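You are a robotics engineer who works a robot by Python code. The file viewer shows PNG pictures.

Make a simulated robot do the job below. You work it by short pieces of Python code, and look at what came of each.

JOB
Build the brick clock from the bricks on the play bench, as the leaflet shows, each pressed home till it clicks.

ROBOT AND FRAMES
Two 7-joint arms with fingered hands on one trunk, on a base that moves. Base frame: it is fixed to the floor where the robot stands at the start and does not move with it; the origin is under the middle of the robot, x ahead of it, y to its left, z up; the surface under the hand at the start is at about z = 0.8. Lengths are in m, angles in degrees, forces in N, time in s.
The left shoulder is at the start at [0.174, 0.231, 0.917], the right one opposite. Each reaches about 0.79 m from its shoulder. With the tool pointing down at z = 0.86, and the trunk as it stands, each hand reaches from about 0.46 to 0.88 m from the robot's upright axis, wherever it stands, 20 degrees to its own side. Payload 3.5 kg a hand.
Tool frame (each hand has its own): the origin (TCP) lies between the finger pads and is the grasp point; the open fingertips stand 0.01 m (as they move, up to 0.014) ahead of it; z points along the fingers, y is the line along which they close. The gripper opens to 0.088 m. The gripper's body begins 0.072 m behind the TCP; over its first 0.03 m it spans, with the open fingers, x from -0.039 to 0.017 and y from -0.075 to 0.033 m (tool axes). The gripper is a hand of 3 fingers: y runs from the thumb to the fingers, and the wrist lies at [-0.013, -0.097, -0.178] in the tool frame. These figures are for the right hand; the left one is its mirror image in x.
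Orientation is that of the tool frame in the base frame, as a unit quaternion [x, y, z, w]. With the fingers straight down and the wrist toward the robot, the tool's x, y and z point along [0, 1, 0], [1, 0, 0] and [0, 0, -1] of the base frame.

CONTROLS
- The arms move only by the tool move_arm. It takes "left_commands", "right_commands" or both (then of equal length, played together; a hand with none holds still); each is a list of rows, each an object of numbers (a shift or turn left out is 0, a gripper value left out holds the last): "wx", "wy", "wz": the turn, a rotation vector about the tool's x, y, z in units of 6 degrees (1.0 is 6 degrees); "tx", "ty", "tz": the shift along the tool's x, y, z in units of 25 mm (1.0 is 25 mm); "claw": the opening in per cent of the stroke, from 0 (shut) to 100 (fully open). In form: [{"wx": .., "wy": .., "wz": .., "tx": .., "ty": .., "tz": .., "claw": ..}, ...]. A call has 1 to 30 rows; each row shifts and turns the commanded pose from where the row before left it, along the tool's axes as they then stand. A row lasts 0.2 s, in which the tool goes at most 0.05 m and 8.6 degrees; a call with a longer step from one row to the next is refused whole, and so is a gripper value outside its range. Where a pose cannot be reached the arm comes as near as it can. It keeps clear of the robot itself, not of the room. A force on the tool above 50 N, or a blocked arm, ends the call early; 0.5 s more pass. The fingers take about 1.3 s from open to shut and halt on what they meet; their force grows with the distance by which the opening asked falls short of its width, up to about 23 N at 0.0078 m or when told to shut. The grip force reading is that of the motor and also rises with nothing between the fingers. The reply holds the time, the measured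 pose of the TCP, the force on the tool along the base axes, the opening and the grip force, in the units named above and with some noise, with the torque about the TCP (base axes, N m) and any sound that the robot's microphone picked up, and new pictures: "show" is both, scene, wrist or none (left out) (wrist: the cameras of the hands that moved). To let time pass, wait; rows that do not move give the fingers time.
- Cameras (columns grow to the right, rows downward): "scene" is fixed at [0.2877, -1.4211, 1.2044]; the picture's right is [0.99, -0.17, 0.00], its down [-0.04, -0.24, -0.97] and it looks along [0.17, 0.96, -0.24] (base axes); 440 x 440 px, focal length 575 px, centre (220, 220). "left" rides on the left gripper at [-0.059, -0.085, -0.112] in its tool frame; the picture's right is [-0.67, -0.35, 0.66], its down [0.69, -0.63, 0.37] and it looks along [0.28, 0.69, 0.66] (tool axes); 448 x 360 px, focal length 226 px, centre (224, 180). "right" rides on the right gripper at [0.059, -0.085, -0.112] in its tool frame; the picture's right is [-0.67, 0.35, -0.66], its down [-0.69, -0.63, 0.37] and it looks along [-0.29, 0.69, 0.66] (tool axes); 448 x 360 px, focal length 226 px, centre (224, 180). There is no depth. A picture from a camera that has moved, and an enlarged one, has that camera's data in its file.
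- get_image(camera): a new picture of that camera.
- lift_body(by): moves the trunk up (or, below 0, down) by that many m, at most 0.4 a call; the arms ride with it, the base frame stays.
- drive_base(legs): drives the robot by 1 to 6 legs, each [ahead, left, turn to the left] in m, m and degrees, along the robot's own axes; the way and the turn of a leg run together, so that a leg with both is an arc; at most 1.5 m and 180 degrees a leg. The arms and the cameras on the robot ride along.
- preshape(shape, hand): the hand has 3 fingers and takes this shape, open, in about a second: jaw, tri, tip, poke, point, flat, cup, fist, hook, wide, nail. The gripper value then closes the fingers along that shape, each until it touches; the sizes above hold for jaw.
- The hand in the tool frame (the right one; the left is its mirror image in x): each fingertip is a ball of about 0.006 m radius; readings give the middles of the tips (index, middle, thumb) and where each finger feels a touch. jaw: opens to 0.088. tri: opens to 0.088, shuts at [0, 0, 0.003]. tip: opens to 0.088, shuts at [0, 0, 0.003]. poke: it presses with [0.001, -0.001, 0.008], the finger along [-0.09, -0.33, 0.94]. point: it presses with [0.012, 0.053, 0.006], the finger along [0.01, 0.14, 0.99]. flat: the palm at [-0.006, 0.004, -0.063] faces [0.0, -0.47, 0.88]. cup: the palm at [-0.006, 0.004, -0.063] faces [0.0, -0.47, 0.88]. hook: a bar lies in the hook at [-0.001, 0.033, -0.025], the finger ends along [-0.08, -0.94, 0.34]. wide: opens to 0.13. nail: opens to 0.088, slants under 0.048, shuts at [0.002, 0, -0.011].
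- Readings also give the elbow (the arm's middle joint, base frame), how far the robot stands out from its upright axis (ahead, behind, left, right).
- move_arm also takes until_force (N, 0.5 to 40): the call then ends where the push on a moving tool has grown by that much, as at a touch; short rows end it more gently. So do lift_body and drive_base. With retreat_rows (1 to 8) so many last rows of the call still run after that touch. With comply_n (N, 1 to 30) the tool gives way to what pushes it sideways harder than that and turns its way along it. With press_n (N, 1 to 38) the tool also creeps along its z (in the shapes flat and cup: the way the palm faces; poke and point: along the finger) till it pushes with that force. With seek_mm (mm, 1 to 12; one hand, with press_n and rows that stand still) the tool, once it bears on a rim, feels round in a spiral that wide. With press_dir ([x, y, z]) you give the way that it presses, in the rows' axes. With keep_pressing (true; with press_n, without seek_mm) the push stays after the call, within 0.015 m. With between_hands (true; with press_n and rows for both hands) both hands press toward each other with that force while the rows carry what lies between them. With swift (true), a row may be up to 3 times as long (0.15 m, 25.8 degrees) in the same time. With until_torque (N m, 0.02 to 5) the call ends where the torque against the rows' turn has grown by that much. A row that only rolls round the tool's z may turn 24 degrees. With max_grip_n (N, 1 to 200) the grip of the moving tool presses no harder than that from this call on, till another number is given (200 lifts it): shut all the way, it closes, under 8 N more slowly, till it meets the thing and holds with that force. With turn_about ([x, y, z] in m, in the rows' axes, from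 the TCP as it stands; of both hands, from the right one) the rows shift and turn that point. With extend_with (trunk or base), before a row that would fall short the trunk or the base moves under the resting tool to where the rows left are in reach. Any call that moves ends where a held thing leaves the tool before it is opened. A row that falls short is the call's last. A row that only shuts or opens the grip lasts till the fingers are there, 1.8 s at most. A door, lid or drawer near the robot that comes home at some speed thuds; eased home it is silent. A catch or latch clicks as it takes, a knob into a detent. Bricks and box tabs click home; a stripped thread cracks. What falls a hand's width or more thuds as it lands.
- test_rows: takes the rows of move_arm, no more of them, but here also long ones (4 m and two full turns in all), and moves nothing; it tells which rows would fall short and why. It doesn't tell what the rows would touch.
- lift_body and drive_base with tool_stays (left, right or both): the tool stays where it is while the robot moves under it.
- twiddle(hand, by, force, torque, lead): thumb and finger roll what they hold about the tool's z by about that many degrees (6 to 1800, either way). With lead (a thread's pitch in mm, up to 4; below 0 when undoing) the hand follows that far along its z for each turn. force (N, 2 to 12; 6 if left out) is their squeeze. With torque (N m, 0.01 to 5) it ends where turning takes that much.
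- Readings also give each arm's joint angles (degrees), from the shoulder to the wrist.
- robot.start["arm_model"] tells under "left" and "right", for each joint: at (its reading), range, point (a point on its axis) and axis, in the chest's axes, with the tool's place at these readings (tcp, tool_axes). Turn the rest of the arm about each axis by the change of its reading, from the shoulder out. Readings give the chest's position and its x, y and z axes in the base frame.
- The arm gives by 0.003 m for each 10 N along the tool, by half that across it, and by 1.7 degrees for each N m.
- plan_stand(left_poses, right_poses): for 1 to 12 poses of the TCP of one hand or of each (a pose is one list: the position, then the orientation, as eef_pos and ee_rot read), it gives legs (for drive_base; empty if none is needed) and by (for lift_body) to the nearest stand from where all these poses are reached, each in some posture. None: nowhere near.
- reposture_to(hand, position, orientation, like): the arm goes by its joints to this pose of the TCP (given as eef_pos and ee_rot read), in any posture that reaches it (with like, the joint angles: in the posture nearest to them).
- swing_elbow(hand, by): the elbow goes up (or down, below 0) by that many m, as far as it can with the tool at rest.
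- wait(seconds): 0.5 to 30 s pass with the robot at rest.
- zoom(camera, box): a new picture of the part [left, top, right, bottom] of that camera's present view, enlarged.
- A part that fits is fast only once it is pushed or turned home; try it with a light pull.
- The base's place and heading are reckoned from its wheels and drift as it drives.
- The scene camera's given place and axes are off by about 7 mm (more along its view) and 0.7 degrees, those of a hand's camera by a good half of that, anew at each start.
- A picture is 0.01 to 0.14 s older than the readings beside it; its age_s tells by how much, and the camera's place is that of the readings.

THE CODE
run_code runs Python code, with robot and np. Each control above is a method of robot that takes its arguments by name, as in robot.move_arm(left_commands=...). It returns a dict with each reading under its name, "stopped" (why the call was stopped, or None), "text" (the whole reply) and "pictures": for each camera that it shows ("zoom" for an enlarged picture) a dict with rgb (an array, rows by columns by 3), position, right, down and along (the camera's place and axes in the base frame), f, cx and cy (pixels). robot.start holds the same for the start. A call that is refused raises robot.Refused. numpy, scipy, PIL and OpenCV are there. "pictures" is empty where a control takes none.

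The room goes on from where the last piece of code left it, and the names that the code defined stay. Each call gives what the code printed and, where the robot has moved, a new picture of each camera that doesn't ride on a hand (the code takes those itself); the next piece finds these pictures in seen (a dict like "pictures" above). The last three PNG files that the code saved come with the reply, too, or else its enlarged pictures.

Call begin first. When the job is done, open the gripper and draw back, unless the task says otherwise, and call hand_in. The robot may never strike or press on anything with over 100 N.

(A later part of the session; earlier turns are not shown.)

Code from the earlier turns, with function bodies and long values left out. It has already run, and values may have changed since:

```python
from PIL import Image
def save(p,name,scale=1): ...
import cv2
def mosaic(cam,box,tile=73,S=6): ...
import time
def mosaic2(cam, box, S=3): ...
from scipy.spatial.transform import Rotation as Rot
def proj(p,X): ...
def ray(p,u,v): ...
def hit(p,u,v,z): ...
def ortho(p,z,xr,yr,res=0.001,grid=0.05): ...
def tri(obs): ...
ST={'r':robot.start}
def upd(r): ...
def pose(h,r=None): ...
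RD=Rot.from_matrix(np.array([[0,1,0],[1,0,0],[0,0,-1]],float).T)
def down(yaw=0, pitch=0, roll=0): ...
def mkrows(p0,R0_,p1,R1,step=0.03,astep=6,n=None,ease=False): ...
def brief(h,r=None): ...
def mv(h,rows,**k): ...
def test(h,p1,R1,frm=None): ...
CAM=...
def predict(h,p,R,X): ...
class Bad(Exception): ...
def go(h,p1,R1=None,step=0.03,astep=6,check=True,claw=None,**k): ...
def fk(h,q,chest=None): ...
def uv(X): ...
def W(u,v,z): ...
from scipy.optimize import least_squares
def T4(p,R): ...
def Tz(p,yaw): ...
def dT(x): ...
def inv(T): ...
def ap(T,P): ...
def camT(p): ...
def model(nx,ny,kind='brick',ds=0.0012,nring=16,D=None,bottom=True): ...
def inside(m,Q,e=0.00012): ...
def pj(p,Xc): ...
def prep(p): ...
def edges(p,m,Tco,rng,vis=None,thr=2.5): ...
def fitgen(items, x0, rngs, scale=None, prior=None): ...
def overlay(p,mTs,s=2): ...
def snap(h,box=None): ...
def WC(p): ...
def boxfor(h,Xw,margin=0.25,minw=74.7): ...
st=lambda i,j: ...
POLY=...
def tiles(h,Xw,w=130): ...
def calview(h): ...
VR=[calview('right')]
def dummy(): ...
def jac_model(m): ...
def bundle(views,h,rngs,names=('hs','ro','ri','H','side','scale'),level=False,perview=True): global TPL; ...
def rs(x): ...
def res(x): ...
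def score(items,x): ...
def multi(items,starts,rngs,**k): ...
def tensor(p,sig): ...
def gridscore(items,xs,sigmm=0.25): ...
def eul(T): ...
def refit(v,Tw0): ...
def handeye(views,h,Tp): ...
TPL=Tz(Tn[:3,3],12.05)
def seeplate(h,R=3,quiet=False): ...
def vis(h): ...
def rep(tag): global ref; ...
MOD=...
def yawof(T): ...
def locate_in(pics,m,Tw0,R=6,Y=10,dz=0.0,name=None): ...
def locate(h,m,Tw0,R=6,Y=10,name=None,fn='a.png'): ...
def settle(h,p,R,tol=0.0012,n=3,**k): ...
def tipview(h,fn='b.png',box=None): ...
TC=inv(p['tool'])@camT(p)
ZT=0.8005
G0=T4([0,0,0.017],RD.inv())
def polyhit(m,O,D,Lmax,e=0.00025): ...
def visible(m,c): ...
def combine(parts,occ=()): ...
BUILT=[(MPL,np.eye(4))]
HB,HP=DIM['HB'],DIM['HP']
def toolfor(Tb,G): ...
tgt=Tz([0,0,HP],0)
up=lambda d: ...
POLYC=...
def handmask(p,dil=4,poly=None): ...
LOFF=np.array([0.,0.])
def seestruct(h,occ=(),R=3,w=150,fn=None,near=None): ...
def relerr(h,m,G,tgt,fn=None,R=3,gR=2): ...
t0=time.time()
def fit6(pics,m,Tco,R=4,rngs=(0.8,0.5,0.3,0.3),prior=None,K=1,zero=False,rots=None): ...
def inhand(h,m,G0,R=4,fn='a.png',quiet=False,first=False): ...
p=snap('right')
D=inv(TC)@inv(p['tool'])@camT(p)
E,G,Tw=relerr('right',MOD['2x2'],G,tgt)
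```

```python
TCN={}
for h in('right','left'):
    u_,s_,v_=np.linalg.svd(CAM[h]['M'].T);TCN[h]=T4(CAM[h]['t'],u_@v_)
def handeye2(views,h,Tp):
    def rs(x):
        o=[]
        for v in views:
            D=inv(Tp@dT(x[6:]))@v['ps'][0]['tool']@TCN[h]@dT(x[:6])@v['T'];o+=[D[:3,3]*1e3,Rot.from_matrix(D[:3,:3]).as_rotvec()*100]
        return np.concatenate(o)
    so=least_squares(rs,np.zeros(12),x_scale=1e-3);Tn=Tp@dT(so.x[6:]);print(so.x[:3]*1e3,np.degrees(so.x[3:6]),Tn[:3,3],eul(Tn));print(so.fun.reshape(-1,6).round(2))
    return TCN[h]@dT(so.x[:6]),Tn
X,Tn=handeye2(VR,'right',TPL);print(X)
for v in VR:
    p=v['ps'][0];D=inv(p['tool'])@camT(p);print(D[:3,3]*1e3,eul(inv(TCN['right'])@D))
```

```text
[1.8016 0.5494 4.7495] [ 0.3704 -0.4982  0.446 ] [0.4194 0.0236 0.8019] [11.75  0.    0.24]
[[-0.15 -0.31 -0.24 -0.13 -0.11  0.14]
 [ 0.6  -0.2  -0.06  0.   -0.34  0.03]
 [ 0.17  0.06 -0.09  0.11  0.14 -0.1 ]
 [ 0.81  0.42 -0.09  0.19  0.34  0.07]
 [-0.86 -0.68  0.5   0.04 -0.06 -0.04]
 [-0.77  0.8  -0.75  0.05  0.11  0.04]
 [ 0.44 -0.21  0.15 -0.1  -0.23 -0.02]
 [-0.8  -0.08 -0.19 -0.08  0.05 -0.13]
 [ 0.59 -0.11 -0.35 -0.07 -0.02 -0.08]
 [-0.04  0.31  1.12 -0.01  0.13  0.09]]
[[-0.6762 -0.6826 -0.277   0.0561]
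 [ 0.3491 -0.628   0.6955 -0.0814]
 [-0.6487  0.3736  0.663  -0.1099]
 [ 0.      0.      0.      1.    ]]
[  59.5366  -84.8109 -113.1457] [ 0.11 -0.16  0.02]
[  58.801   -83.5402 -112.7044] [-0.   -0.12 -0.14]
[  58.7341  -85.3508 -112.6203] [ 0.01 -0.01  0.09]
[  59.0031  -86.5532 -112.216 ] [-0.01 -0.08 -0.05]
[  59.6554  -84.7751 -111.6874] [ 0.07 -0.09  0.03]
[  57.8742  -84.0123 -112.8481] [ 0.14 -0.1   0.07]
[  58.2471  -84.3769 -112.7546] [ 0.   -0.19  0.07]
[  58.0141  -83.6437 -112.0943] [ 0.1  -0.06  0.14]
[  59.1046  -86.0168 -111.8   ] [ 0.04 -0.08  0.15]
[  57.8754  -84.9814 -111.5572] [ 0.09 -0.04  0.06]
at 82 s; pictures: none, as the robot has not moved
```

```python
def avgT(A,B):
    D=inv(A)@B;return A@T4(D[:3,3]/2,Rot.from_rotvec(Rot.from_matrix(D[:3,:3]).as_rotvec()/2))
# nominal mount as the pictures report it
Ds=[inv(v['ps'][0]['tool'])@camT(v['ps'][0]) for v in VR]
TCN['right']=T4(CAM['right']['t'],Rot.from_matrix([D[:3,:3] for D in Ds]).mean())
for v in VR:
    for p in v['ps']: p['tool']=avgT(p['tool'],camT(p)@inv(TCN['right']))
X,Tn=handeye2(VR,'right',TPL)
XC={'right':T4([0,0,Tn[2,3]-ZT],np.eye(3))@X,'left':TCN['left'].copy()}
def snap(h,box=None):
    if box is None: p=robot.get_image(camera=h)['pictures'][h]
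    else: p=robot.zoom(camera=h,box=[float(b) for b in box])['pictures']['zoom']
    p=dict(p);p['h']=h;p['tool']=avgT(T4(*pose(h)),camT(p)@inv(TCN[h]));return p
def WC(p): return p['tool']@XC[p['h']]
def toolnow(h): return snap(h)['tool']
def relerr(h,m,G,tgt,fn=None,R=3,gR=2,redoG=True):
    gi=dict(inl=0,n=0)
    if redoG: G,gi=inhand(h,m,G,R=gR,fn=fn and 'a.png',quiet=True)
    tool=toolnow(h)
    Tw,inf=seestruct(h,occ=[(m,inv(TPL)@tool@G)],R=R,fn=fn and 'b.png')
    E=inv(Tw@tgt)@tool@G
    print('err mm',(E[:3,3]*1e3).round(1),'ypr',eul(E),'| G',(G[:3,3]*1e3).round(1),'inl %.2f/%d'%(gi['inl'],gi['n']),'| plate',Tw[:3,3],eul(Tw),'inl %.2f/%d'%(inf['inl'],inf['n']))
    return E,G,Tw
G,inf=inhand('right',MOD['2x2'],G0,first=True)
E,G,Tw=relerr('right',MOD['2x2'],G,tgt)
for d in ([-1,0,0],[-1,0,0],[0,-1,0],[0,-1,0],[0.5,0,0],[0,0.5,0],[0,0,-2],[0,0,2]):
    mv('right',[dict(tx=d[0]/25,ty=d[1]/25,tz=d[2]/25),{}]);print(d,end=' ');E,G,Tw=relerr('right',MOD['2x2'],G,tgt,redoG=False)
dummy()
```

```text
[1.8569 0.9379 4.6826] [ 0.4426 -0.3641  0.2787] [0.4197 0.0231 0.8021] [11.88 -0.09  0.21]
[[-0.25  0.23  0.11 -0.08 -0.06  0.12]
 [ 0.87 -0.3   0.01 -0.09 -0.19 -0.03]
 [ 0.09  0.11  0.13  0.13  0.03 -0.07]
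 [ 0.34  0.01 -0.16  0.21  0.29  0.06]
 [-0.84 -0.11  0.22  0.08 -0.13 -0.1 ]
 [-0.53  0.64 -0.34  0.1   0.15  0.05]
 [ 0.35 -0.43  0.33 -0.18 -0.15  0.02]
 [-0.09 -0.22 -0.41  0.01 -0.02 -0.1 ]
 [ 0.02  0.27 -0.63 -0.15 -0.01 -0.  ]
 [ 0.02 -0.21  0.74 -0.03  0.1   0.07]]
inhand [-0.5 -1.3 16.4] rot [-0.27 -1.52 -0.01] n 214 inl 0.99 score 173
err mm [2.  2.  7.9] ypr [0.04 0.52 0.77] | G [-0.5 -1.3 16.4] inl 0.99/213 | plate [0.4186 0.0231 0.8004] [11.96 -0.22  0.14] inl 0.96/1775
[-1, 0, 0] err mm [2.6 0.4 7.5] ypr [0.06 0.5  0.77] | G [-0.5 -1.3 16.4] inl 0.00/0 | plate [0.4189 0.0237 0.8001] [11.89 -0.15  0.17] inl 0.96/1737
[-1, 0, 0] err mm [ 2.8 -0.8  8. ] ypr [0.07 0.51 0.77] | G [-0.5 -1.3 16.4] inl 0.00/0 | plate [0.4193 0.0238 0.7996] [11.91 -0.2   0.21] inl 0.97/1732
[0, -1, 0] err mm [ 2.  -1.5  7.6] ypr [0.07 0.5  0.78] | G [-0.5 -1.3 16.4] inl 0.00/0 | plate [0.4191 0.0228 0.8005] [11.9  -0.14  0.17] inl 0.97/1743
[0, -1, 0] err mm [ 0.5 -1.7  7.9] ypr [0.05 0.49 0.79] | G [-0.5 -1.3 16.4] inl 0.00/0 | plate [0.4195 0.0231 0.8003] [11.96 -0.14  0.15] inl 0.96/1730
[0.5, 0, 0] err mm [ 0.5 -1.7  7.9] ypr [0.04 0.51 0.77] | G [-0.5 -1.3 16.4] inl 0.00/0 | plate [0.4195 0.023  0.8003] [11.96 -0.15  0.16] inl 0.96/1730
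[0, 0.5, 0] err mm [ 1.1 -1.   7.9] ypr [0.06 0.5  0.76] | G [-0.5 -1.3 16.4] inl 0.00/0 | plate [0.4194 0.0228 0.7999] [11.9  -0.2   0.18] inl 0.96/1745
[0, 0, -2] err mm [ 0.7 -0.7 10.6] ypr [0.05 0.51 0.76] | G [-0.5 -1.3 16.4] inl 0.00/0 | plate [0.4194 0.0233 0.8002] [11.97 -0.21  0.19] inl 0.96/1784
[0, 0, 2] err mm [ 1.4 -0.9  8.1] ypr [0.05 0.51 0.78] | G [-0.5 -1.3 16.4] inl 0.00/0 | plate [0.4196 0.0235 0.8003] [11.93 -0.18  0.19] inl 0.97/1727
at 86 s; pictures: scene, a.png
```

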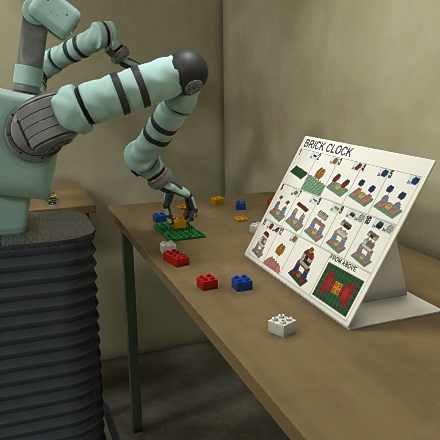

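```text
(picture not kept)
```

```python
def nudge(h,E,G,zgoal,rot=True,gain=1.0):
    # move so that the brick's error pose E becomes (0,0,zgoal)
    goal=up(zgoal)
    if not rot: goal=T4([0,0,zgoal],E[:3,:3])
    D=G@inv(E)@goal@inv(G)
    rows=mkrows(np.zeros(3),Rot.identity(),D[:3,3]*gain,Rot.from_matrix(D[:3,:3]),step=0.008,astep=3)
    return mv(h,rows+[{}])
def servo(h,m,G,tgt,z=0.0058,tol=0.0006,n=6,E=None):
    global TPL
    if E is None: E,G,Tw=relerr(h,m,G,tgt)
    for i in range(n):
        ang=np.degrees(Rot.from_matrix(E[:3,:3]).magnitude())
        if np.hypot(*E[:2,3])<tol and abs(E[2,3]-z)<0.0012 and ang<0.9: break
        nudge(h,E,G,z,rot=ang>0.5)
        E,G,Tw=relerr(h,m,G,tgt,redoG=False);TPL=Tz([Tw[0,3],Tw[1,3],ZT],yawof(Tw))
    return E,G
def short(r,h):
    skip=('left_' if h=='right' else 'right_','trunk','robot x','stands','chest','clock',h+'_eef',h+'_ee_rot',h+'_shape',h+'_joint',h+'_elbow',h+' joints',h+'_opening',h+'_finger_force',h+'_wrist_force')
    brief(h,r);print('   ',' | '.join(l for l in r['text'].split('\n') if not l.startswith(skip) and l!=r['stopped']))
E,G=servo('right',MOD['2x2'],G,tgt,E=E)
r=mv('right',[dict(tz=0.04)]*8,until_force=3);short(r,'right')
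E,G,Tw=relerr('right',MOD['2x2'],G,tgt);dummy()
```

```text
err mm [-0.   0.7  6.4] ypr [ 0.03 -0.01 -0.12] | G [-0.5 -1.3 16.4] inl 0.00/0 | plate [0.419  0.0233 0.8002] [11.88 -0.18  0.14] inl 0.96/1769
err mm [-0.1 -0.9  5.8] ypr [ 0.03 -0.   -0.08] | G [-0.5 -1.3 16.4] inl 0.00/0 | plate [0.4194 0.0224 0.8003] [11.88 -0.18  0.16] inl 0.96/1700
err mm [-0.1  0.3  6.4] ypr [ 0.02 -0.02 -0.07] | G [-0.5 -1.3 16.4] inl 0.00/0 | plate [0.4188 0.023  0.8005] [11.94 -0.11  0.18] inl 0.97/1752
right t=89.4 [0.4203 0.0238 0.8264] ypr [11.8  0.   1.6] F [0.2, -0.4, 1.1] op 0.022 gf 22.9 stop: stopped in row 5 (right hand): the force on the tool changed by as much as was asked; the commanded pose now lies on the row's line, as far along as the tool got 
    right_ft_torque: [-0.01, 0.01, 0.01] | right_fingertips: [[0.0048, 0.0167, 0.0038], [-0.0099, 0.0183, 0.0028], [0.0004, -0.0198, 0.0019]] | right_touch: [[0.0051, 0.0148, 0.003], [-0.0088, 0.0151, 0.0037], [0.0004, -0.0171, 0.002]]
err mm [-0.   0.1  3.2] ypr [-0.19  0.14 -0.83] | G [-0.5 -1.4 16.2] inl 0.98/218 | plate [0.4186 0.0238 0.8005] [11.75 -0.19  0.21] inl 0.97/1718
at 89 s; pictures: scene, a.png
```

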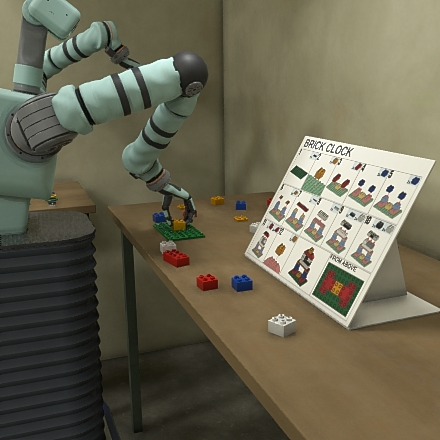

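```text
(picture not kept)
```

```python
def pdir(h): return [float(a) for a in pose(h)[1].inv().apply([0,0,-1])]
for F in (8,14):
    r=mv('right',[{}]*6,press_n=F,press_dir=pdir('right'));short(r,'right')
    E,G,Tw=relerr('right',MOD['2x2'],G,tgt)
    if 'click' in r['text']: break
dummy()
```

```text
right t=90.8 [0.4196 0.0242 0.8255] ypr [11.6 -0.1  1.6] F [1.1, -1.1, 6.1] op 0.022 gf 23.0 stop: None 
    right_mean force: [0.07, -1.15, 6.52] | right_ft_torque: [-0.05, -0.02, 0.01] | right_fingertips: [[0.0051, 0.0174, 0.0031], [-0.0099, 0.0183, 0.0028], [0.0004, -0.0202, 0.0022]] | right_touch: [[0.0053, 0.0139, 0.0025], [-0.0088, 0.0143, 0.0027], [0.0, -0.0168, 0.0009]]
err mm [0.  0.1 2.9] ypr [-0.05  0.18 -1.03] | G [-0.7 -1.5 15.6] inl 0.98/214 | plate [0.4183 0.0237 0.8007] [11.67 -0.16  0.21] inl 0.98/1700
right t=92.2 [0.4203 0.0243 0.8214] ypr [11.6 -0.2  1.7] F [0.7, 0.3, 14.0] op 0.0221 gf 22.5 stop: None ['heard: click']
    right_mean force: [0.13, -1.26, 9.63] | right_ft_torque: [0.0, -0.06, 0.0] | right_fingertips: [[0.0051, 0.0174, 0.0031], [-0.0099, 0.0183, 0.0028], [0.0001, -0.0213, 0.0023]] | right_touch: [[0.0051, 0.0138, 0.0028], [-0.009, 0.0148, 0.0029], [-0.0006, -0.0171, 0.002]] | heard: click
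err mm [0.  0.1 0.1] ypr [-0.14 -0.22 -0.07] | G [-0.4 -1.5 14.9] inl 0.99/210 | plate [0.4189 0.024  0.8   ] [11.68 -0.14  0.15] inl 0.99/1629
at 92 s; pictures: scene, a.png
```

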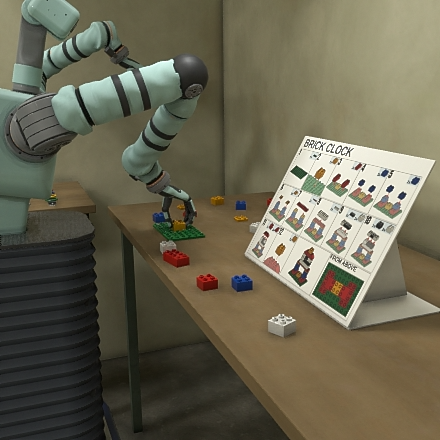

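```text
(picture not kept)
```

```python
r=upd(robot.wait(seconds=0.5));short(r,'right')
def release(h,claw=55,lift=0.05):
    r=upd(robot.wait(seconds=0.5));f=r[h+'_mean force'][2]
    if f>3:
        d=np.array(pdir(h))*-(f-1.5)*0.0003/0.025;mv(h,[dict(tx=float(d[0]),ty=float(d[1]),tz=float(d[2])),{}])
    r=mv(h,[dict(claw=claw)]);brief(h)
    p,R=pose(h);go(h,p+[0,0,0.015],R,step=0.006,check=False);go(h,p+[0,0,lift],R,step=0.02,check=False);brief(h)
release('right')
BUILT.append((MOD['2x2'],tgt))
Tw,inf=seestruct('right',fn='a.png');print(Tw[:3,3],eul(Tw),inf['inl']);TPL=Tz([Tw[0,3],Tw[1,3],ZT],yawof(Tw))
```

```text
right t=92.7 [0.4204 0.0243 0.8214] ypr [11.6 -0.1  1.8] F [0.5, -0.1, 13.8] op 0.0221 gf 23.0 stop: None 
    right_mean force: [0.88, -0.46, 14.04] | right_ft_torque: [0.01, -0.01, 0.01] | right_fingertips: [[0.0051, 0.0174, 0.0031], [-0.0099, 0.0183, 0.0028], [0.0001, -0.0213, 0.0023]] | right_touch: [[0.0048, 0.0145, 0.0031], [-0.0095, 0.0139, 0.0023], [-0.0003, -0.0173, 0.002]]
right t=95.6 [0.4216 0.0241 0.8228] ypr [11.7  0.1  1.5] F [0.2, 0.2, -0.4] op 0.0478 gf 0.0 stop: None 
right t=97.4 [0.4233 0.0232 0.8731] ypr [11.7  0.1  1.5] F [0.2, 0.5, -0.4] op 0.0478 gf 0.0 stop: None 
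[0.4201 0.0241 0.8001] [11.48 -0.14  0.15] 0.9126534466477809
at 97 s; pictures: scene, a.png
```

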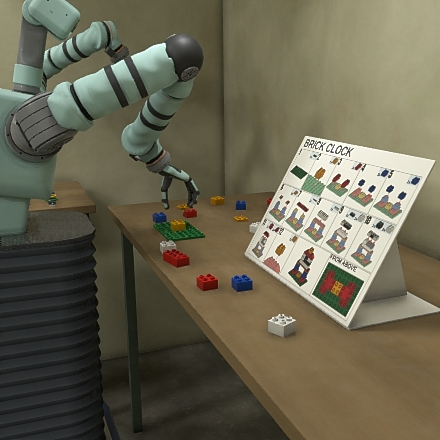

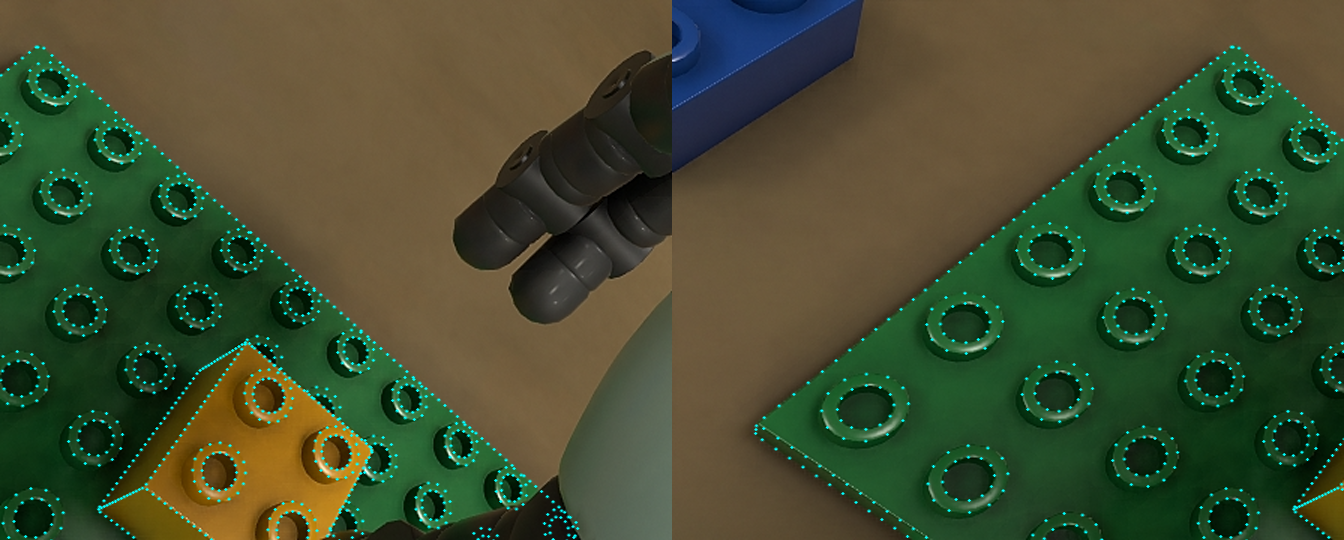

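```python
go('right',W(0.43,-0.06,0.98),down(11));go('right',W(0.43,-0.32,0.98),down(11));brief('right')
go('left',W(0.43,0.10,1.02),down(11));go('left',W(0.42,-0.02,0.90),down(11));upd(robot.wait(seconds=0.5));brief('left');print(ST['r']['left_joint angles'])
p=snap('left');handmask(p);m=combine(BUILT)
im=overlay(p,[(m,inv(WC(p))@TPL)],2);mk=cv2.resize(p['mask'].astype(np.uint8),None,fx=2,fy=2);im[mk==0]=im[mk==0]//2+np.array([60,0,0],np.uint8)
Image.fromarray(im).save('a.png')
```

```text
right t=102.0 [ 0.4784 -0.2311  0.9808] ypr [10.7 -0.1  0.2] F [-0.6, -0.3, -0.1] op 0.0478 gf 0.2 stop: None 
left t=106.9 [0.4155 0.0624 0.8983] ypr [11.2  0.  -0. ] F [0.5, 0.7, 0.0] op 0.0878 gf 0.2 stop: None 
[128.7, 31.1, -106.7, 123.2, 88.9, -82.8, 150.8]
at 107 s; pictures: scene, a.png
```

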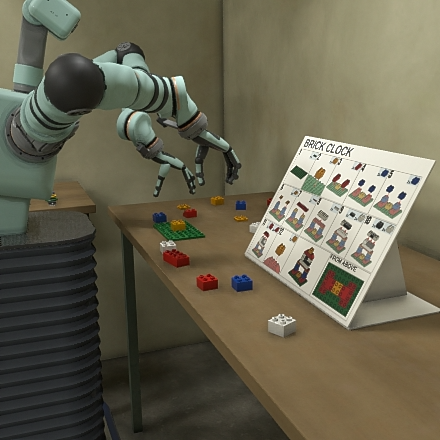

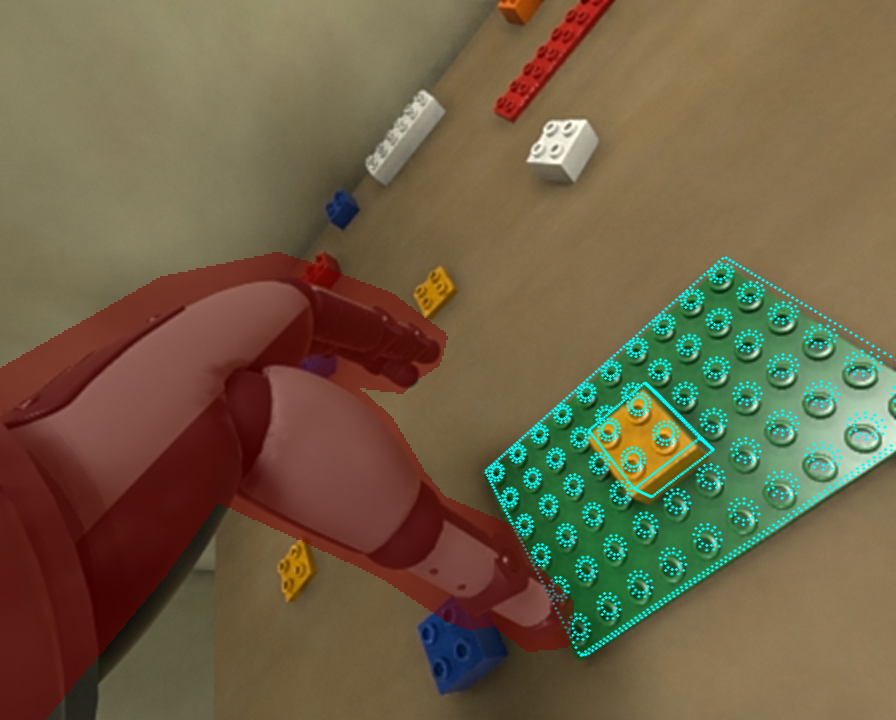

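```python
LOFF=np.array([0.,2.])
VL=[]
def calview2(h,R=5):
    upd(robot.wait(seconds=0.5));m=combine(BUILT)
    ps=[handmask(p,dil=7) for p in tiles(h,ap(TPL,m['P']),w=140)];ps=[p for p in ps if p['mask'].mean()>0.15]
    T,inf=fit6(ps,m,inv(WC(ps[0]))@TPL,R=R,K=2,rngs=(1.5,1,0.8,0.5,0.3,0.3))
    T,inf=fit6(ps,m,T,R=2.4,K=1,zero=True)
    Tw=WC(ps[0])@T;print(inf['n'],round(inf['inl'],2),Tw[:3,3],eul(Tw))
    return dict(ps=ps,T=T,inf=inf,raw=T4(*pose(h)))
VL.append(calview2('left',6))
XC['left']=inv(VL[0]['ps'][0]['tool'])@TPL@inv(VL[0]['T'])
for (u_,v_,z_),o in [((0.42,0.0,0.875),(11,0,0)),((0.42,0.02,0.885),(-13,0,0)),((0.42,0.0,0.885),(-38,0,0)),((0.42,0.0,0.905),(-3,0,-18)),((0.43,0.03,0.905),(11,0,15)),((0.43,0.0,0.905),(11,-18,0)),((0.41,0.0,0.905),(11,15,0)),((0.43,0.0,0.90),(37,0,0)),((0.43,0.0,0.96),(11,0,0))]:
    try:
        go('left',W(u_,v_,z_),down(*o)); VL.append(calview2('left'))
    except Bad as e: print(o,str(e)[:150])
Ds=[inv(v['raw'])@camT(v['ps'][0]) for v in VL];print(np.mean([D[:3,3] for D in Ds],0),eul(inv(TCN['left'])@Ds[0]))
X,Tn=handeye2(VL,'left',TPL);print(TPL[:3,3],yawof(TPL));dummy()
```

```text
2512 0.88 [0.4183 0.0267 0.7993] [11.14 -0.31 -0.11]
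3006 0.91 [0.4197 0.0235 0.8002] [11.4   0.02 -0.04]
2888 0.85 [0.42   0.0228 0.8002] [11.49  0.03 -0.11]
1984 0.86 [0.419  0.0226 0.7996] [11.48  0.06  0.12]
2747 0.84 [0.4197 0.0231 0.8009] [11.52  0.16  0.04]
2323 0.94 [0.4201 0.0233 0.7989] [11.44 -0.02 -0.  ]
2075 0.91 [0.4201 0.0237 0.7991] [11.4   0.08 -0.12]
2905 0.8 [0.4203 0.024  0.7995] [11.47  0.    0.03]
2387 0.9 [0.4201 0.0242 0.8004] [11.49  0.09 -0.12]
3193 0.78 [0.4197 0.0236 0.8006] [11.43  0.07 -0.01]
[-0.0584 -0.0852 -0.111 ] [-0.05 -0.08 -0.28]
[ 0.1804 -2.7291 -0.6231] [-0.3527  0.1028 -0.0755] [0.4186 0.0244 0.7997] [11.37  0.03 -0.18]
[[ 0.15  0.5   0.47  0.   -0.12  0.04]
 [-0.36  0.06  0.19 -0.06 -0.07 -0.11]
 [ 0.34 -0.3   0.31 -0.16  0.09  0.05]
 [-0.01 -0.21 -0.45  0.33  0.16  0.03]
 [-0.16 -0.35  0.49  0.11  0.16  0.11]
 [-0.1  -0.19 -0.59 -0.01 -0.11 -0.03]
 [ 0.26  0.24 -1.23 -0.11  0.06 -0.19]
 [ 0.34  0.37 -0.17  0.03 -0.13  0.1 ]
 [-0.17 -0.02  0.37 -0.14 -0.04  0.06]
 [-0.31 -0.08  0.6   0.01 -0.   -0.05]]
[0.4201 0.0241 0.8005] 11.48324532385537
at 124 s; pictures: scene, a.png
```

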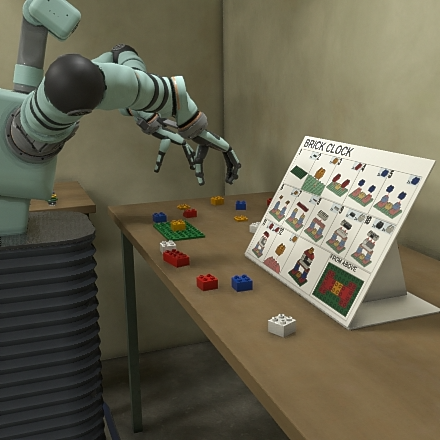

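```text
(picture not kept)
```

```python
XC['left']=T4([0,0,Tn[2,3]-ZT],np.eye(3))@X
def calpic(p):
    q=dict(p);T=WC(p);q.update(position=T[:3,3],right=T[:3,0],down=T[:3,1],along=T[:3,2]);return q
def wide(h,S=2):
    p=mosaic2(h,[0,0,448,360],S);p['h']=h;p['tool']=toolnow(h);return p
go('left',W(0.40,0.22,1.03),down(11));upd(robot.wait(seconds=0.5))
WL=wide('left');
go('right',W(0.40,-0.40,1.03),down(0));upd(robot.wait(seconds=0.5));WR=wide('right')
Image.fromarray(ortho(calpic(WL),ZT+0.0192,(0.3,0.92),(-0.15,0.42),0.0007,0.05)).save('a.png')
Image.fromarray(ortho(calpic(WR),ZT+0.0192,(0.3,0.92),(-0.68,0.1),0.0008,0.05)).save('b.png')
```

```text
at 129 s; pictures: scene, a.png, b.png
```

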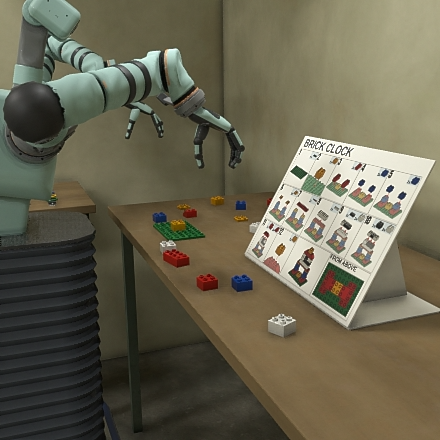

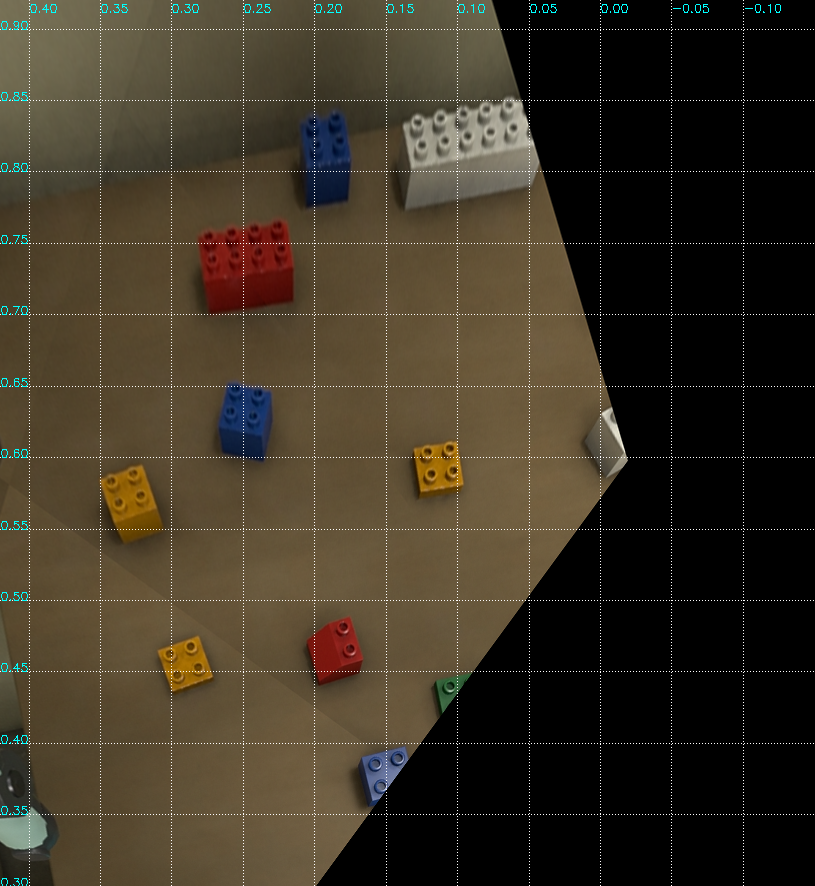

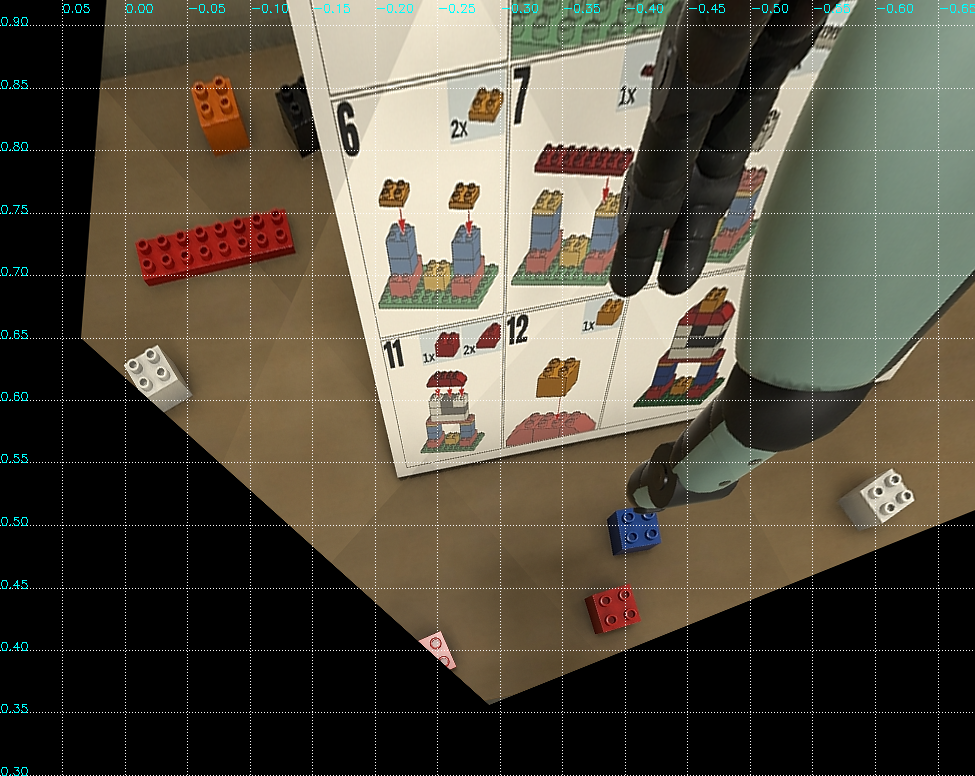

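```python
B={k:[kind,Tz([x,y,ZT],yw)] for k,(kind,x,y,yw) in dict(
 redB=('2x4',0.742,0.248,7),blueB=('2x2',0.633,0.249,-10),blueC=('2x2',0.820,0.192,7),white26=('2x6',0.822,0.089,10),yB=('2x2',0.574,0.332,18),
 ypA=('p2x2',0.602,0.110,7),ypB=('p2x2',0.457,0.290,18),slopeA=('slope',0.468,0.187,106),blueA=('2x2',0.379,0.148,15),rp=('p2x8',0.735,-0.066,11),
 whiteA=('2x2',0.622,-0.018,30),blueD=('2x2',0.502,-0.409,12),red22=('2x2',0.435,-0.393,15),whiteC=('2x2',0.526,-0.612,35),redA=('2x4',0.39,-0.225,22),whiteB=('2x2',0.385,-0.13,30),
 black24=('2x4',0.862,-0.255,10),black22=('2x2',0.835,-0.147,30),slopeB=('slope',0.945,-0.48,101)).items()}
def tt(h,p,R): 
    t=test(h,p,R)['text'].split('\n')[0];print(h,np.round(p,3),t[:330])
tt('right',B['redA'][1][:3,3]+[0,0,0.017],down(112))
tt('right',B['redA'][1][:3,3]+[0,0,0.07],down(112))
tt('left',B['redB'][1][:3,3]+[0,0,0.017],down(-83))
tt('left',B['redB'][1][:3,3]+[0,0,0.017],down(7))
tt('left',B['blueC'][1][:3,3]+[0,0,0.017],down(7))
tt('left',B['white26'][1][:3,3]+[0,0,0.017],down(10))
tt('right',B['rp'][1][:3,3]+[0,0,0.017],down(10))
```

```text
right [ 0.39  -0.225  0.818] every row is in reach
right [ 0.39  -0.225  0.87 ] every row is in reach
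left [0.742 0.248 0.818] left hand would fall short: row 10, 11, 12 (row 10: the arm is stretched; short by 0.022 m and 5.0 degrees; no clear posture reaches the last pose from here; it does with the base 0.1 m ahead and 0.0 to the left and the trunk moved by -0.15; with extend_with the robot looks for a place from which the rows are in reach)
left [0.742 0.248 0.818] left hand would fall short: row 12 (row 12: the arm is stretched; short by 0.017 m and 0.0 degrees; the last pose is in reach with the trunk moved by -0.1 m; with extend_with the robot looks for a place from which the rows are in reach)
left [0.82  0.192 0.818] left hand would fall short: row 12, 13, 14 (row 12: the arm is stretched; short by 0.025 m and 0.0 degrees; no clear posture reaches the last pose from here; it does with the base 0.1 m ahead and 0.0 to the left and the trunk moved by -0.15; with extend_with the robot looks for a place from which the rows are in reach)
left [0.822 0.089 0.818] left hand would fall short: row 12, 13, 14 (row 12: the arm is stretched; short by 0.04 m and 0.0 degrees; no clear posture reaches the last pose from here; it does with the base 0.1 m ahead and 0.0 to the left and the trunk moved by -0.15; with extend_with the robot looks for a place from which the rows are in reach)
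right [ 0.735 -0.066  0.818] every row is in reach
at 129 s; pictures: scene
```

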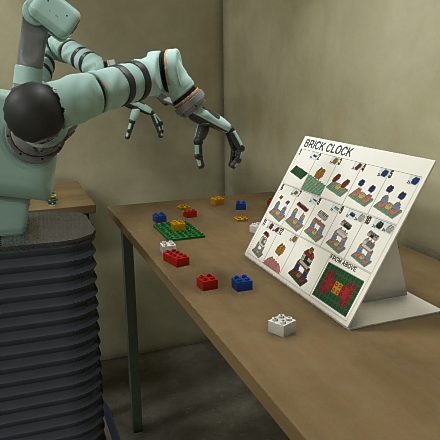

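```python
def flat(T): return Tz([T[0,3],T[1,3],ZT],yawof(T))
def look(h,name,R=8,Y=9,fn='a.png'):
    upd(robot.wait(seconds=0.5))
    m=MOD[B[name][0]];T0=B[name][1]
    p=snap(h,boxfor(h,np.vstack([ap(T0,m['P'])+d for d in np.array([[1,1,0],[1,-1,0],[-1,1,0],[-1,-1,0]])*R*1e-3]),0.15));handmask(p,dil=2)
    T,inf=locate_in([p],m,T0,R,Y,name=name)
    if fn: Image.fromarray(overlay(p,[(m,inv(WC(p))@T)],1.5)).save(fn)
    B[name][1]=flat(T);return T,inf
go('right',W(0.38,-0.33,0.95),down(60),claw=100);go('right',B['redA'][1][:3,3]+[0,0,0.075],down(112));brief('right');print(ST['r']['right_joint angles'],ST['r']['right_elbow'])
look('right','redA',R=14,Y=15)
look('right','whiteB',R=14,Y=45,fn='b.png')
```

```text
right t=133.8 [ 0.3899 -0.2253  0.8748] ypr [112.    0.1   0.1] F [0.0, 0.4, 1.1] op 0.0789 gf 0.1 stop: None 
[119.2, 105.9, -128.7, 125.8, 151.2, -61.3, -71.5] [0.2473, -0.4807, 1.1879]
loc redA [ 0.3899 -0.2286  0.7999] uv [ 0.3392 -0.2988] yaw 23.6 n 523 inl 0.89
loc whiteB [ 0.379  -0.1446  0.7998] uv [ 0.3445 -0.2143] yaw 9.0 n 196 inl 0.88
at 138 s; pictures: scene, a.png, b.png
```

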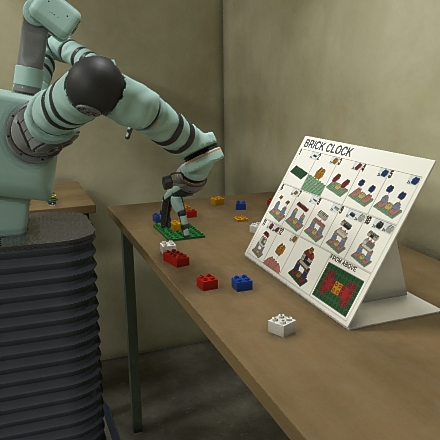

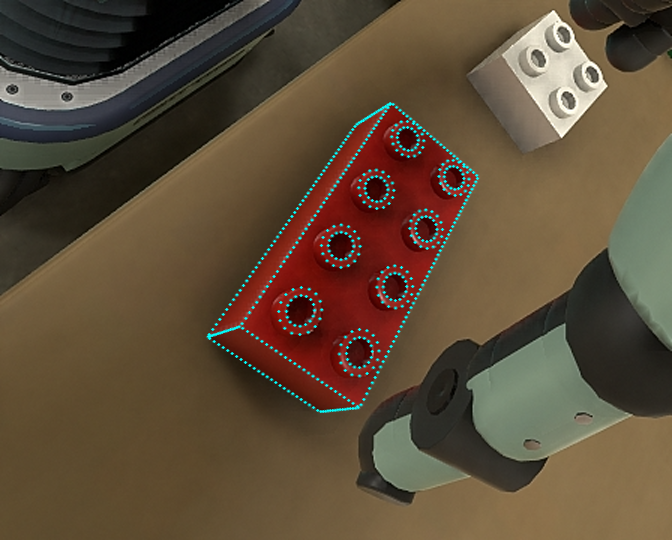

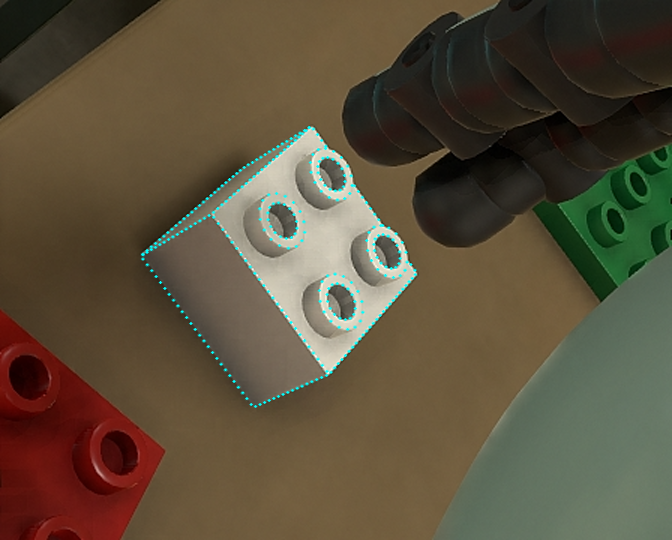

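```python
def Gnom(k,gz=0.0172,gx=0.0,gy=0.0): return T4([gx,gy,gz],RD.inv()*Rot.from_euler('z',-90*k,degrees=True))
def grasp(h,name,k=0,claw=55,gz=0.0172,gx=0.0,grip=200,lift=0.04,fn='a.png'):
    m=MOD[B[name][0]];G0=Gnom(k,gz,gx)
    p,R=toolfor(B[name][1],G0)
    go(h,p+[0,0,0.032],R,claw=claw,step=0.02);mv(h,[dict(claw=claw)])
    T,inf=look(h,name,R=3,Y=3,fn=None)
    if inf['inl']<0.7: raise Bad('poor fit')
    p,R=toolfor(B[name][1],G0)
    if np.linalg.norm((p-pose(h)[0])[:2])>0.003: go(h,p+[0,0,0.028],R,step=0.006,check=False)
    r=go(h,p,R,step=0.006,until_force=6)
    if r['stopped']: short(r,h);raise Bad('touched on the way down')
    for i in range(2):
        T,inf=look(h,name,R=2,Y=2,fn=None);Gm=inv(toolnow(h))@T;d=Gm[:3,3]-G0[:3,3]
        if inf['inl']<0.7 or abs(d).max()<0.0011: break
        mv(h,[dict(tx=float(d[0]/.025),ty=float(d[1]/.025),tz=float(np.clip(d[2],-.002,.002)/.025)),{}])
    r=mv(h,[dict(claw=0)],max_grip_n=grip);upd(robot.wait(seconds=0.5));brief(h)
    p,R=pose(h);go(h,p+[0,0,0.012],R,step=0.005,check=False);go(h,p+[0,0,lift],R,step=0.012,check=False);r=upd(robot.wait(seconds=0.5));short(r,h)
    G,inf=inhand(h,m,G0,first=True,fn=fn)
    return G
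G=grasp('right','redA',k=1,claw=90)
```

```text
loc redA [ 0.39   -0.2292  0.8002] uv [ 0.3391 -0.2994] yaw 23.6 n 462 inl 0.92
loc redA [ 0.3897 -0.2278  0.8009] uv [ 0.3391 -0.298 ] yaw 23.5 n 300 inl 0.89
loc redA [ 0.3899 -0.2294  0.8004] uv [ 0.339  -0.2996] yaw 23.5 n 289 inl 0.90
right t=146.4 [ 0.3899 -0.2289  0.818 ] ypr [113.8  -0.2   0. ] F [0.1, 0.7, -0.3] op 0.0569 gf 23.0 stop: None 
right t=148.7 [ 0.3903 -0.2298  0.8588] ypr [113.8   0.1  -0.1] F [-0.1, -0.3, -0.1] op 0.0565 gf 22.9 stop: None 
    right_mean force: [0.09, 0.51, 0.36] | right_ft_torque: [-0.03, 0.02, -0.03] | right_fingertips: [[0.0051, 0.0326, 0.0019], [-0.0094, 0.0344, 0.003], [0.0002, -0.0375, 0.0022]] | right_touch: [[0.0056, 0.0297, 0.0037], [-0.0087, 0.0299, 0.0028], [-0.0001, -0.0323, 0.0029]]
inhand [ 0.1 -1.4 17.4] rot [-0.11 -0.2  -0.16] n 316 inl 0.94 score 249
at 149 s; pictures: scene, a.png
```

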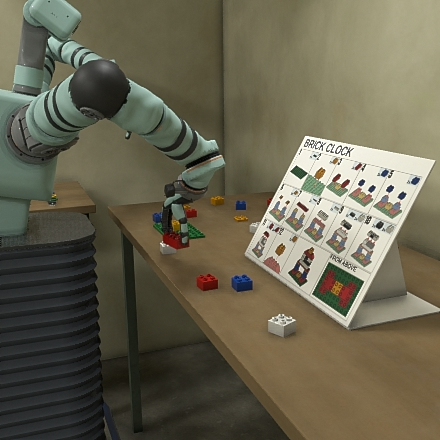

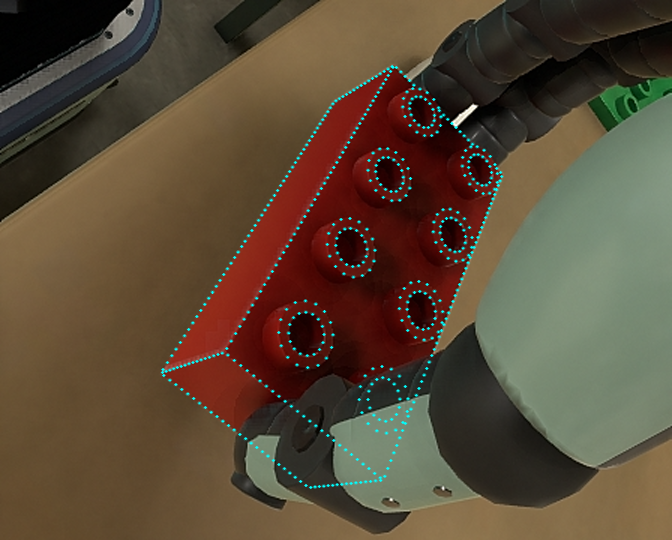

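```python
def approach(h,m,G,tgt,hov=0.03,tol=0.0006):
    global TPL
    go(h,*toolfor(TPL@up(hov)@tgt,G),step=0.025);upd(robot.wait(seconds=0.5))
    E,G,Tw=relerr(h,m,G,tgt,R=4);TPL=flat(Tw)
    nudge(h,E,G,0.010)
    E,G,Tw=relerr(h,m,G,tgt,redoG=False);TPL=flat(Tw)
    E,G=servo(h,m,G,tgt,E=E,tol=tol)
    return E,G
def touch(h,m,G,tgt,F=3,fn=None):
    global TPL
    d=np.array(pdir(h))*0.04
    r=mv(h,[dict(tx=float(d[0]),ty=float(d[1]),tz=float(d[2]))]*8,until_force=F);brief(h)
    E,G,Tw=relerr(h,m,G,tgt,fn=fn);TPL=flat(Tw);return E,G
def press(h,m,G,tgt,Fs=(14,20,26),n=7,fn=None):
    global TPL
    for F in Fs:
        r=mv(h,[{}]*n,press_n=F,press_dir=pdir(h));brief(h)
        E,G,Tw=relerr(h,m,G,tgt,fn=fn);TPL=flat(Tw)
        if 'click' in r['text']: return True,E,G
    return False,E,G
m=MOD['2x4'];tgt=Tz([0,-0.048,HP],-90)
go('right',W(0.38,-0.24,0.89),down(60))
E,G=approach('right',m,G,tgt)
E,G=touch('right',m,G,tgt,fn=1)
```

```text
err mm [-2.6  3.2 28.7] ypr [ 0.03  0.04 -0.49] | G [ 0.7 -1.5 17.5] inl 0.93/315 | plate [0.419  0.0237 0.8003] [11.47 -0.21  0.07] inl 0.95/2376
err mm [-0.4 -0.8 10.2] ypr [ 0.01  0.14 -0.16] | G [ 0.7 -1.5 17.5] inl 0.00/0 | plate [0.4186 0.0233 0.8011] [11.43 -0.14  0.1 ] inl 0.97/2008
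err mm [0.6 0.3 6.9] ypr [ 0.04  0.14 -0.16] | G [ 0.7 -1.5 17.5] inl 0.00/0 | plate [0.4187 0.0237 0.8   ] [11.48 -0.15  0.17] inl 0.97/1937
err mm [0.4 0.4 5.9] ypr [ 0.    0.12 -0.13] | G [ 0.7 -1.5 17.5] inl 0.00/0 | plate [0.4192 0.0239 0.8   ] [11.41 -0.16  0.14] inl 0.96/1923
right t=158.9 [ 0.4293 -0.0245  0.8274] ypr [11.3 -0.2  0.4] F [0.5, -0.4, 0.4] op 0.0562 gf 23.7 stop: stopped in row 5 (right hand): the force on the tool changed by as much as was asked; the commanded pose now lies on the row's line, as far along as the tool got 
err mm [-0.1 -0.1  3.3] ypr [-0.01 -0.01 -0.17] | G [ 1.6 -1.8 17.5] inl 0.95/322 | plate [0.4194 0.0243 0.8009] [10.79 -0.26  0.12] inl 0.96/1907
at 159 s; pictures: scene, a.png, b.png
```

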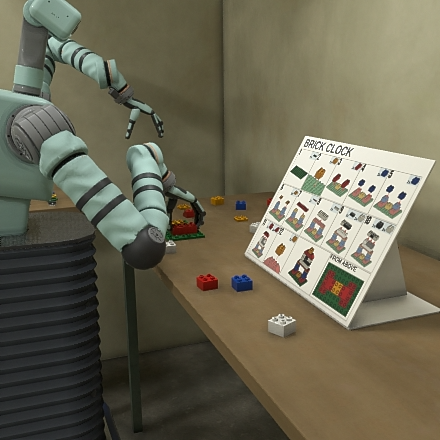

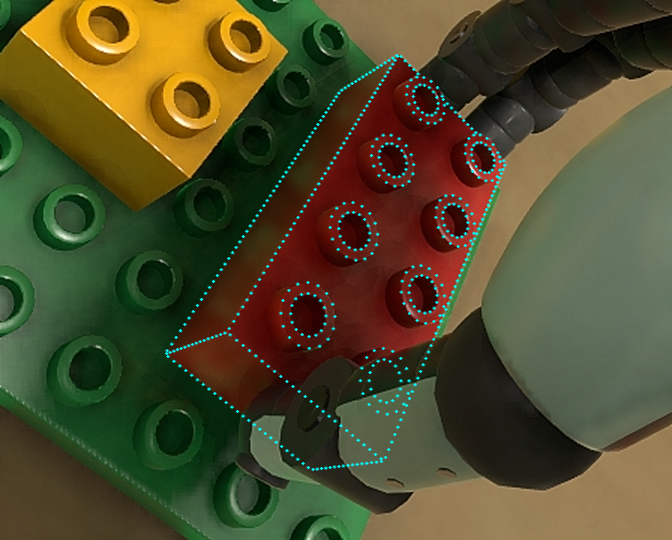

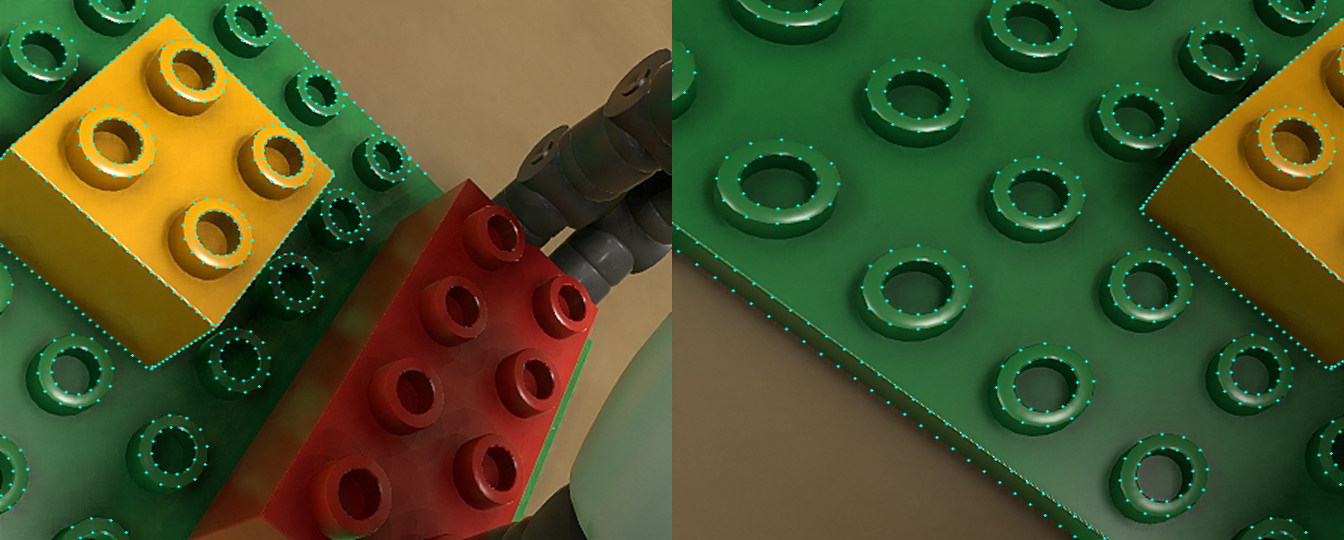

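```python
def arm(h):
    r=ST['r'];o=fk(h,r[h+'_joint angles']);print(h,r[h+'_joint angles'],'elbow uv',uv(r[h+'_elbow']),'j5',uv(o[2][4]),'j6',uv(o[2][5]),'j7',uv(o[2][6]))
arm('right');arm('left')
S1=mosaic2('scene',[60,120,300,340],3);save(S1,'a.png')
```

```text
right [39.9, 32.9, -39.6, 136.6, 69.5, -141.9, 116.8] elbow uv [ 0.2523 -0.3621  0.8659] j5 [ 0.2875 -0.2799  0.9004] j6 [ 0.3158 -0.1197  1.007 ] j7 [ 0.3493 -0.1193  0.9633]
left [169.9, 89.3, -141.8, 144.2, 99.1, -68.9, 100.8] elbow uv [0.161  0.4668 1.2914] j5 [0.2201 0.3978 1.273 ] j6 [0.3002 0.2334 1.207 ] j7 [0.3334 0.2333 1.1632]
at 159 s; pictures: a.png
```

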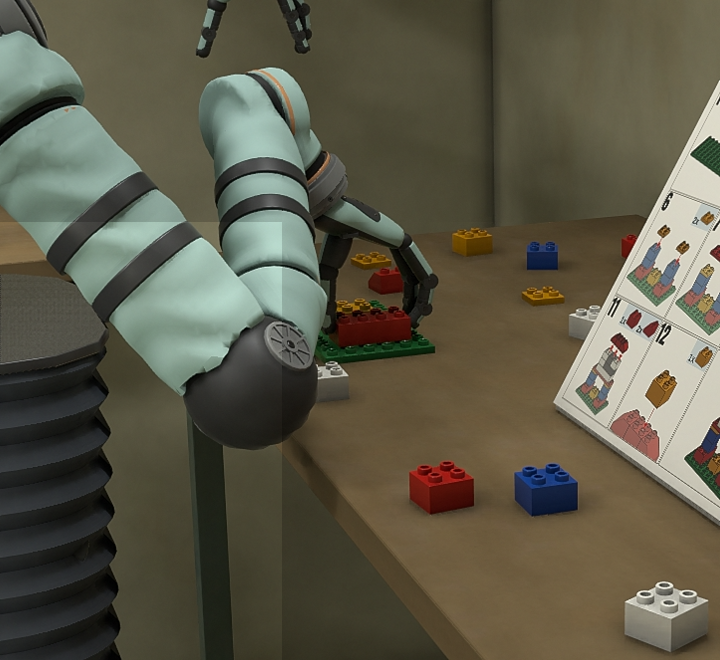

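```python
nudge('right',E,G,0.02)
r=upd(robot.swing_elbow(hand='right',by=0.3));short(r,'right');arm('right')
def elbowguard(h,zmin=1.0):
    z=ST['r'][h+'_elbow'][2];zc=ST['r']['chest position'][2]
    if z<min(zmin,zc+0.02):
        r=upd(robot.swing_elbow(hand=h,by=0.15));print('elbow up',h,z,'->',r[h+'_elbow'][2],r['stopped'])
def go(h,p1,R1=None,step=0.03,astep=6,check=True,claw=None,chunk=4,**k):
    p0,R0_=pose(h); p1=np.array(p1,float); R1=R0_ if R1 is None else R1
    rows=mkrows(p0,R0_,p1,R1,step,astep)
    if claw is not None:
        for x in rows: x['claw']=claw
    if check:
        t=test(h,p1,R1)
        if 'every row is in reach' not in t['text']:
            raise Bad('NOT REACHABLE '+t['text'])
    big=np.linalg.norm(p1-p0)>0.06 or (R0_.inv()*R1).magnitude()>0.25
    if not big: chunk=30
    for i in range(0,len(rows),chunk):
        r=mv(h,rows[i:i+chunk],**k)
        if r['stopped']:
            if 'until_force' in k: break
            brief(h); raise Bad('STOPPED '+str(r['stopped']))
        if big: elbowguard(h)
    return r
dummy()
```

```text
right t=161.8 [ 0.429  -0.0246  0.8455] ypr [11.2 -0.1  0.5] F [-0.4, 0.1, -0.3] op 0.0562 gf 22.9 stop: None 
    right_ft_torque: [0.0, 0.01, 0.0] | right_fingertips: [[0.0054, 0.0332, 0.0026], [-0.0092, 0.034, 0.0041], [-0.0003, -0.037, 0.0033]] | right_touch: [[0.0055, 0.0295, 0.0035], [-0.0095, 0.0303, 0.0041], [-0.0004, -0.0332, 0.0028]]
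right [109.3, 54.4, -109.0, 138.9, 67.7, -89.8, 148.3] elbow uv [ 0.362  -0.3609  1.1758] j5 [ 0.3649 -0.2795  1.1215] j6 [ 0.3155 -0.119   1.0234] j7 [ 0.3491 -0.1185  0.9797]
at 162 s; pictures: scene, a.png
```

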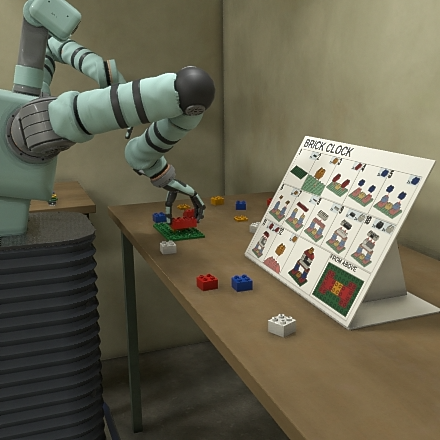

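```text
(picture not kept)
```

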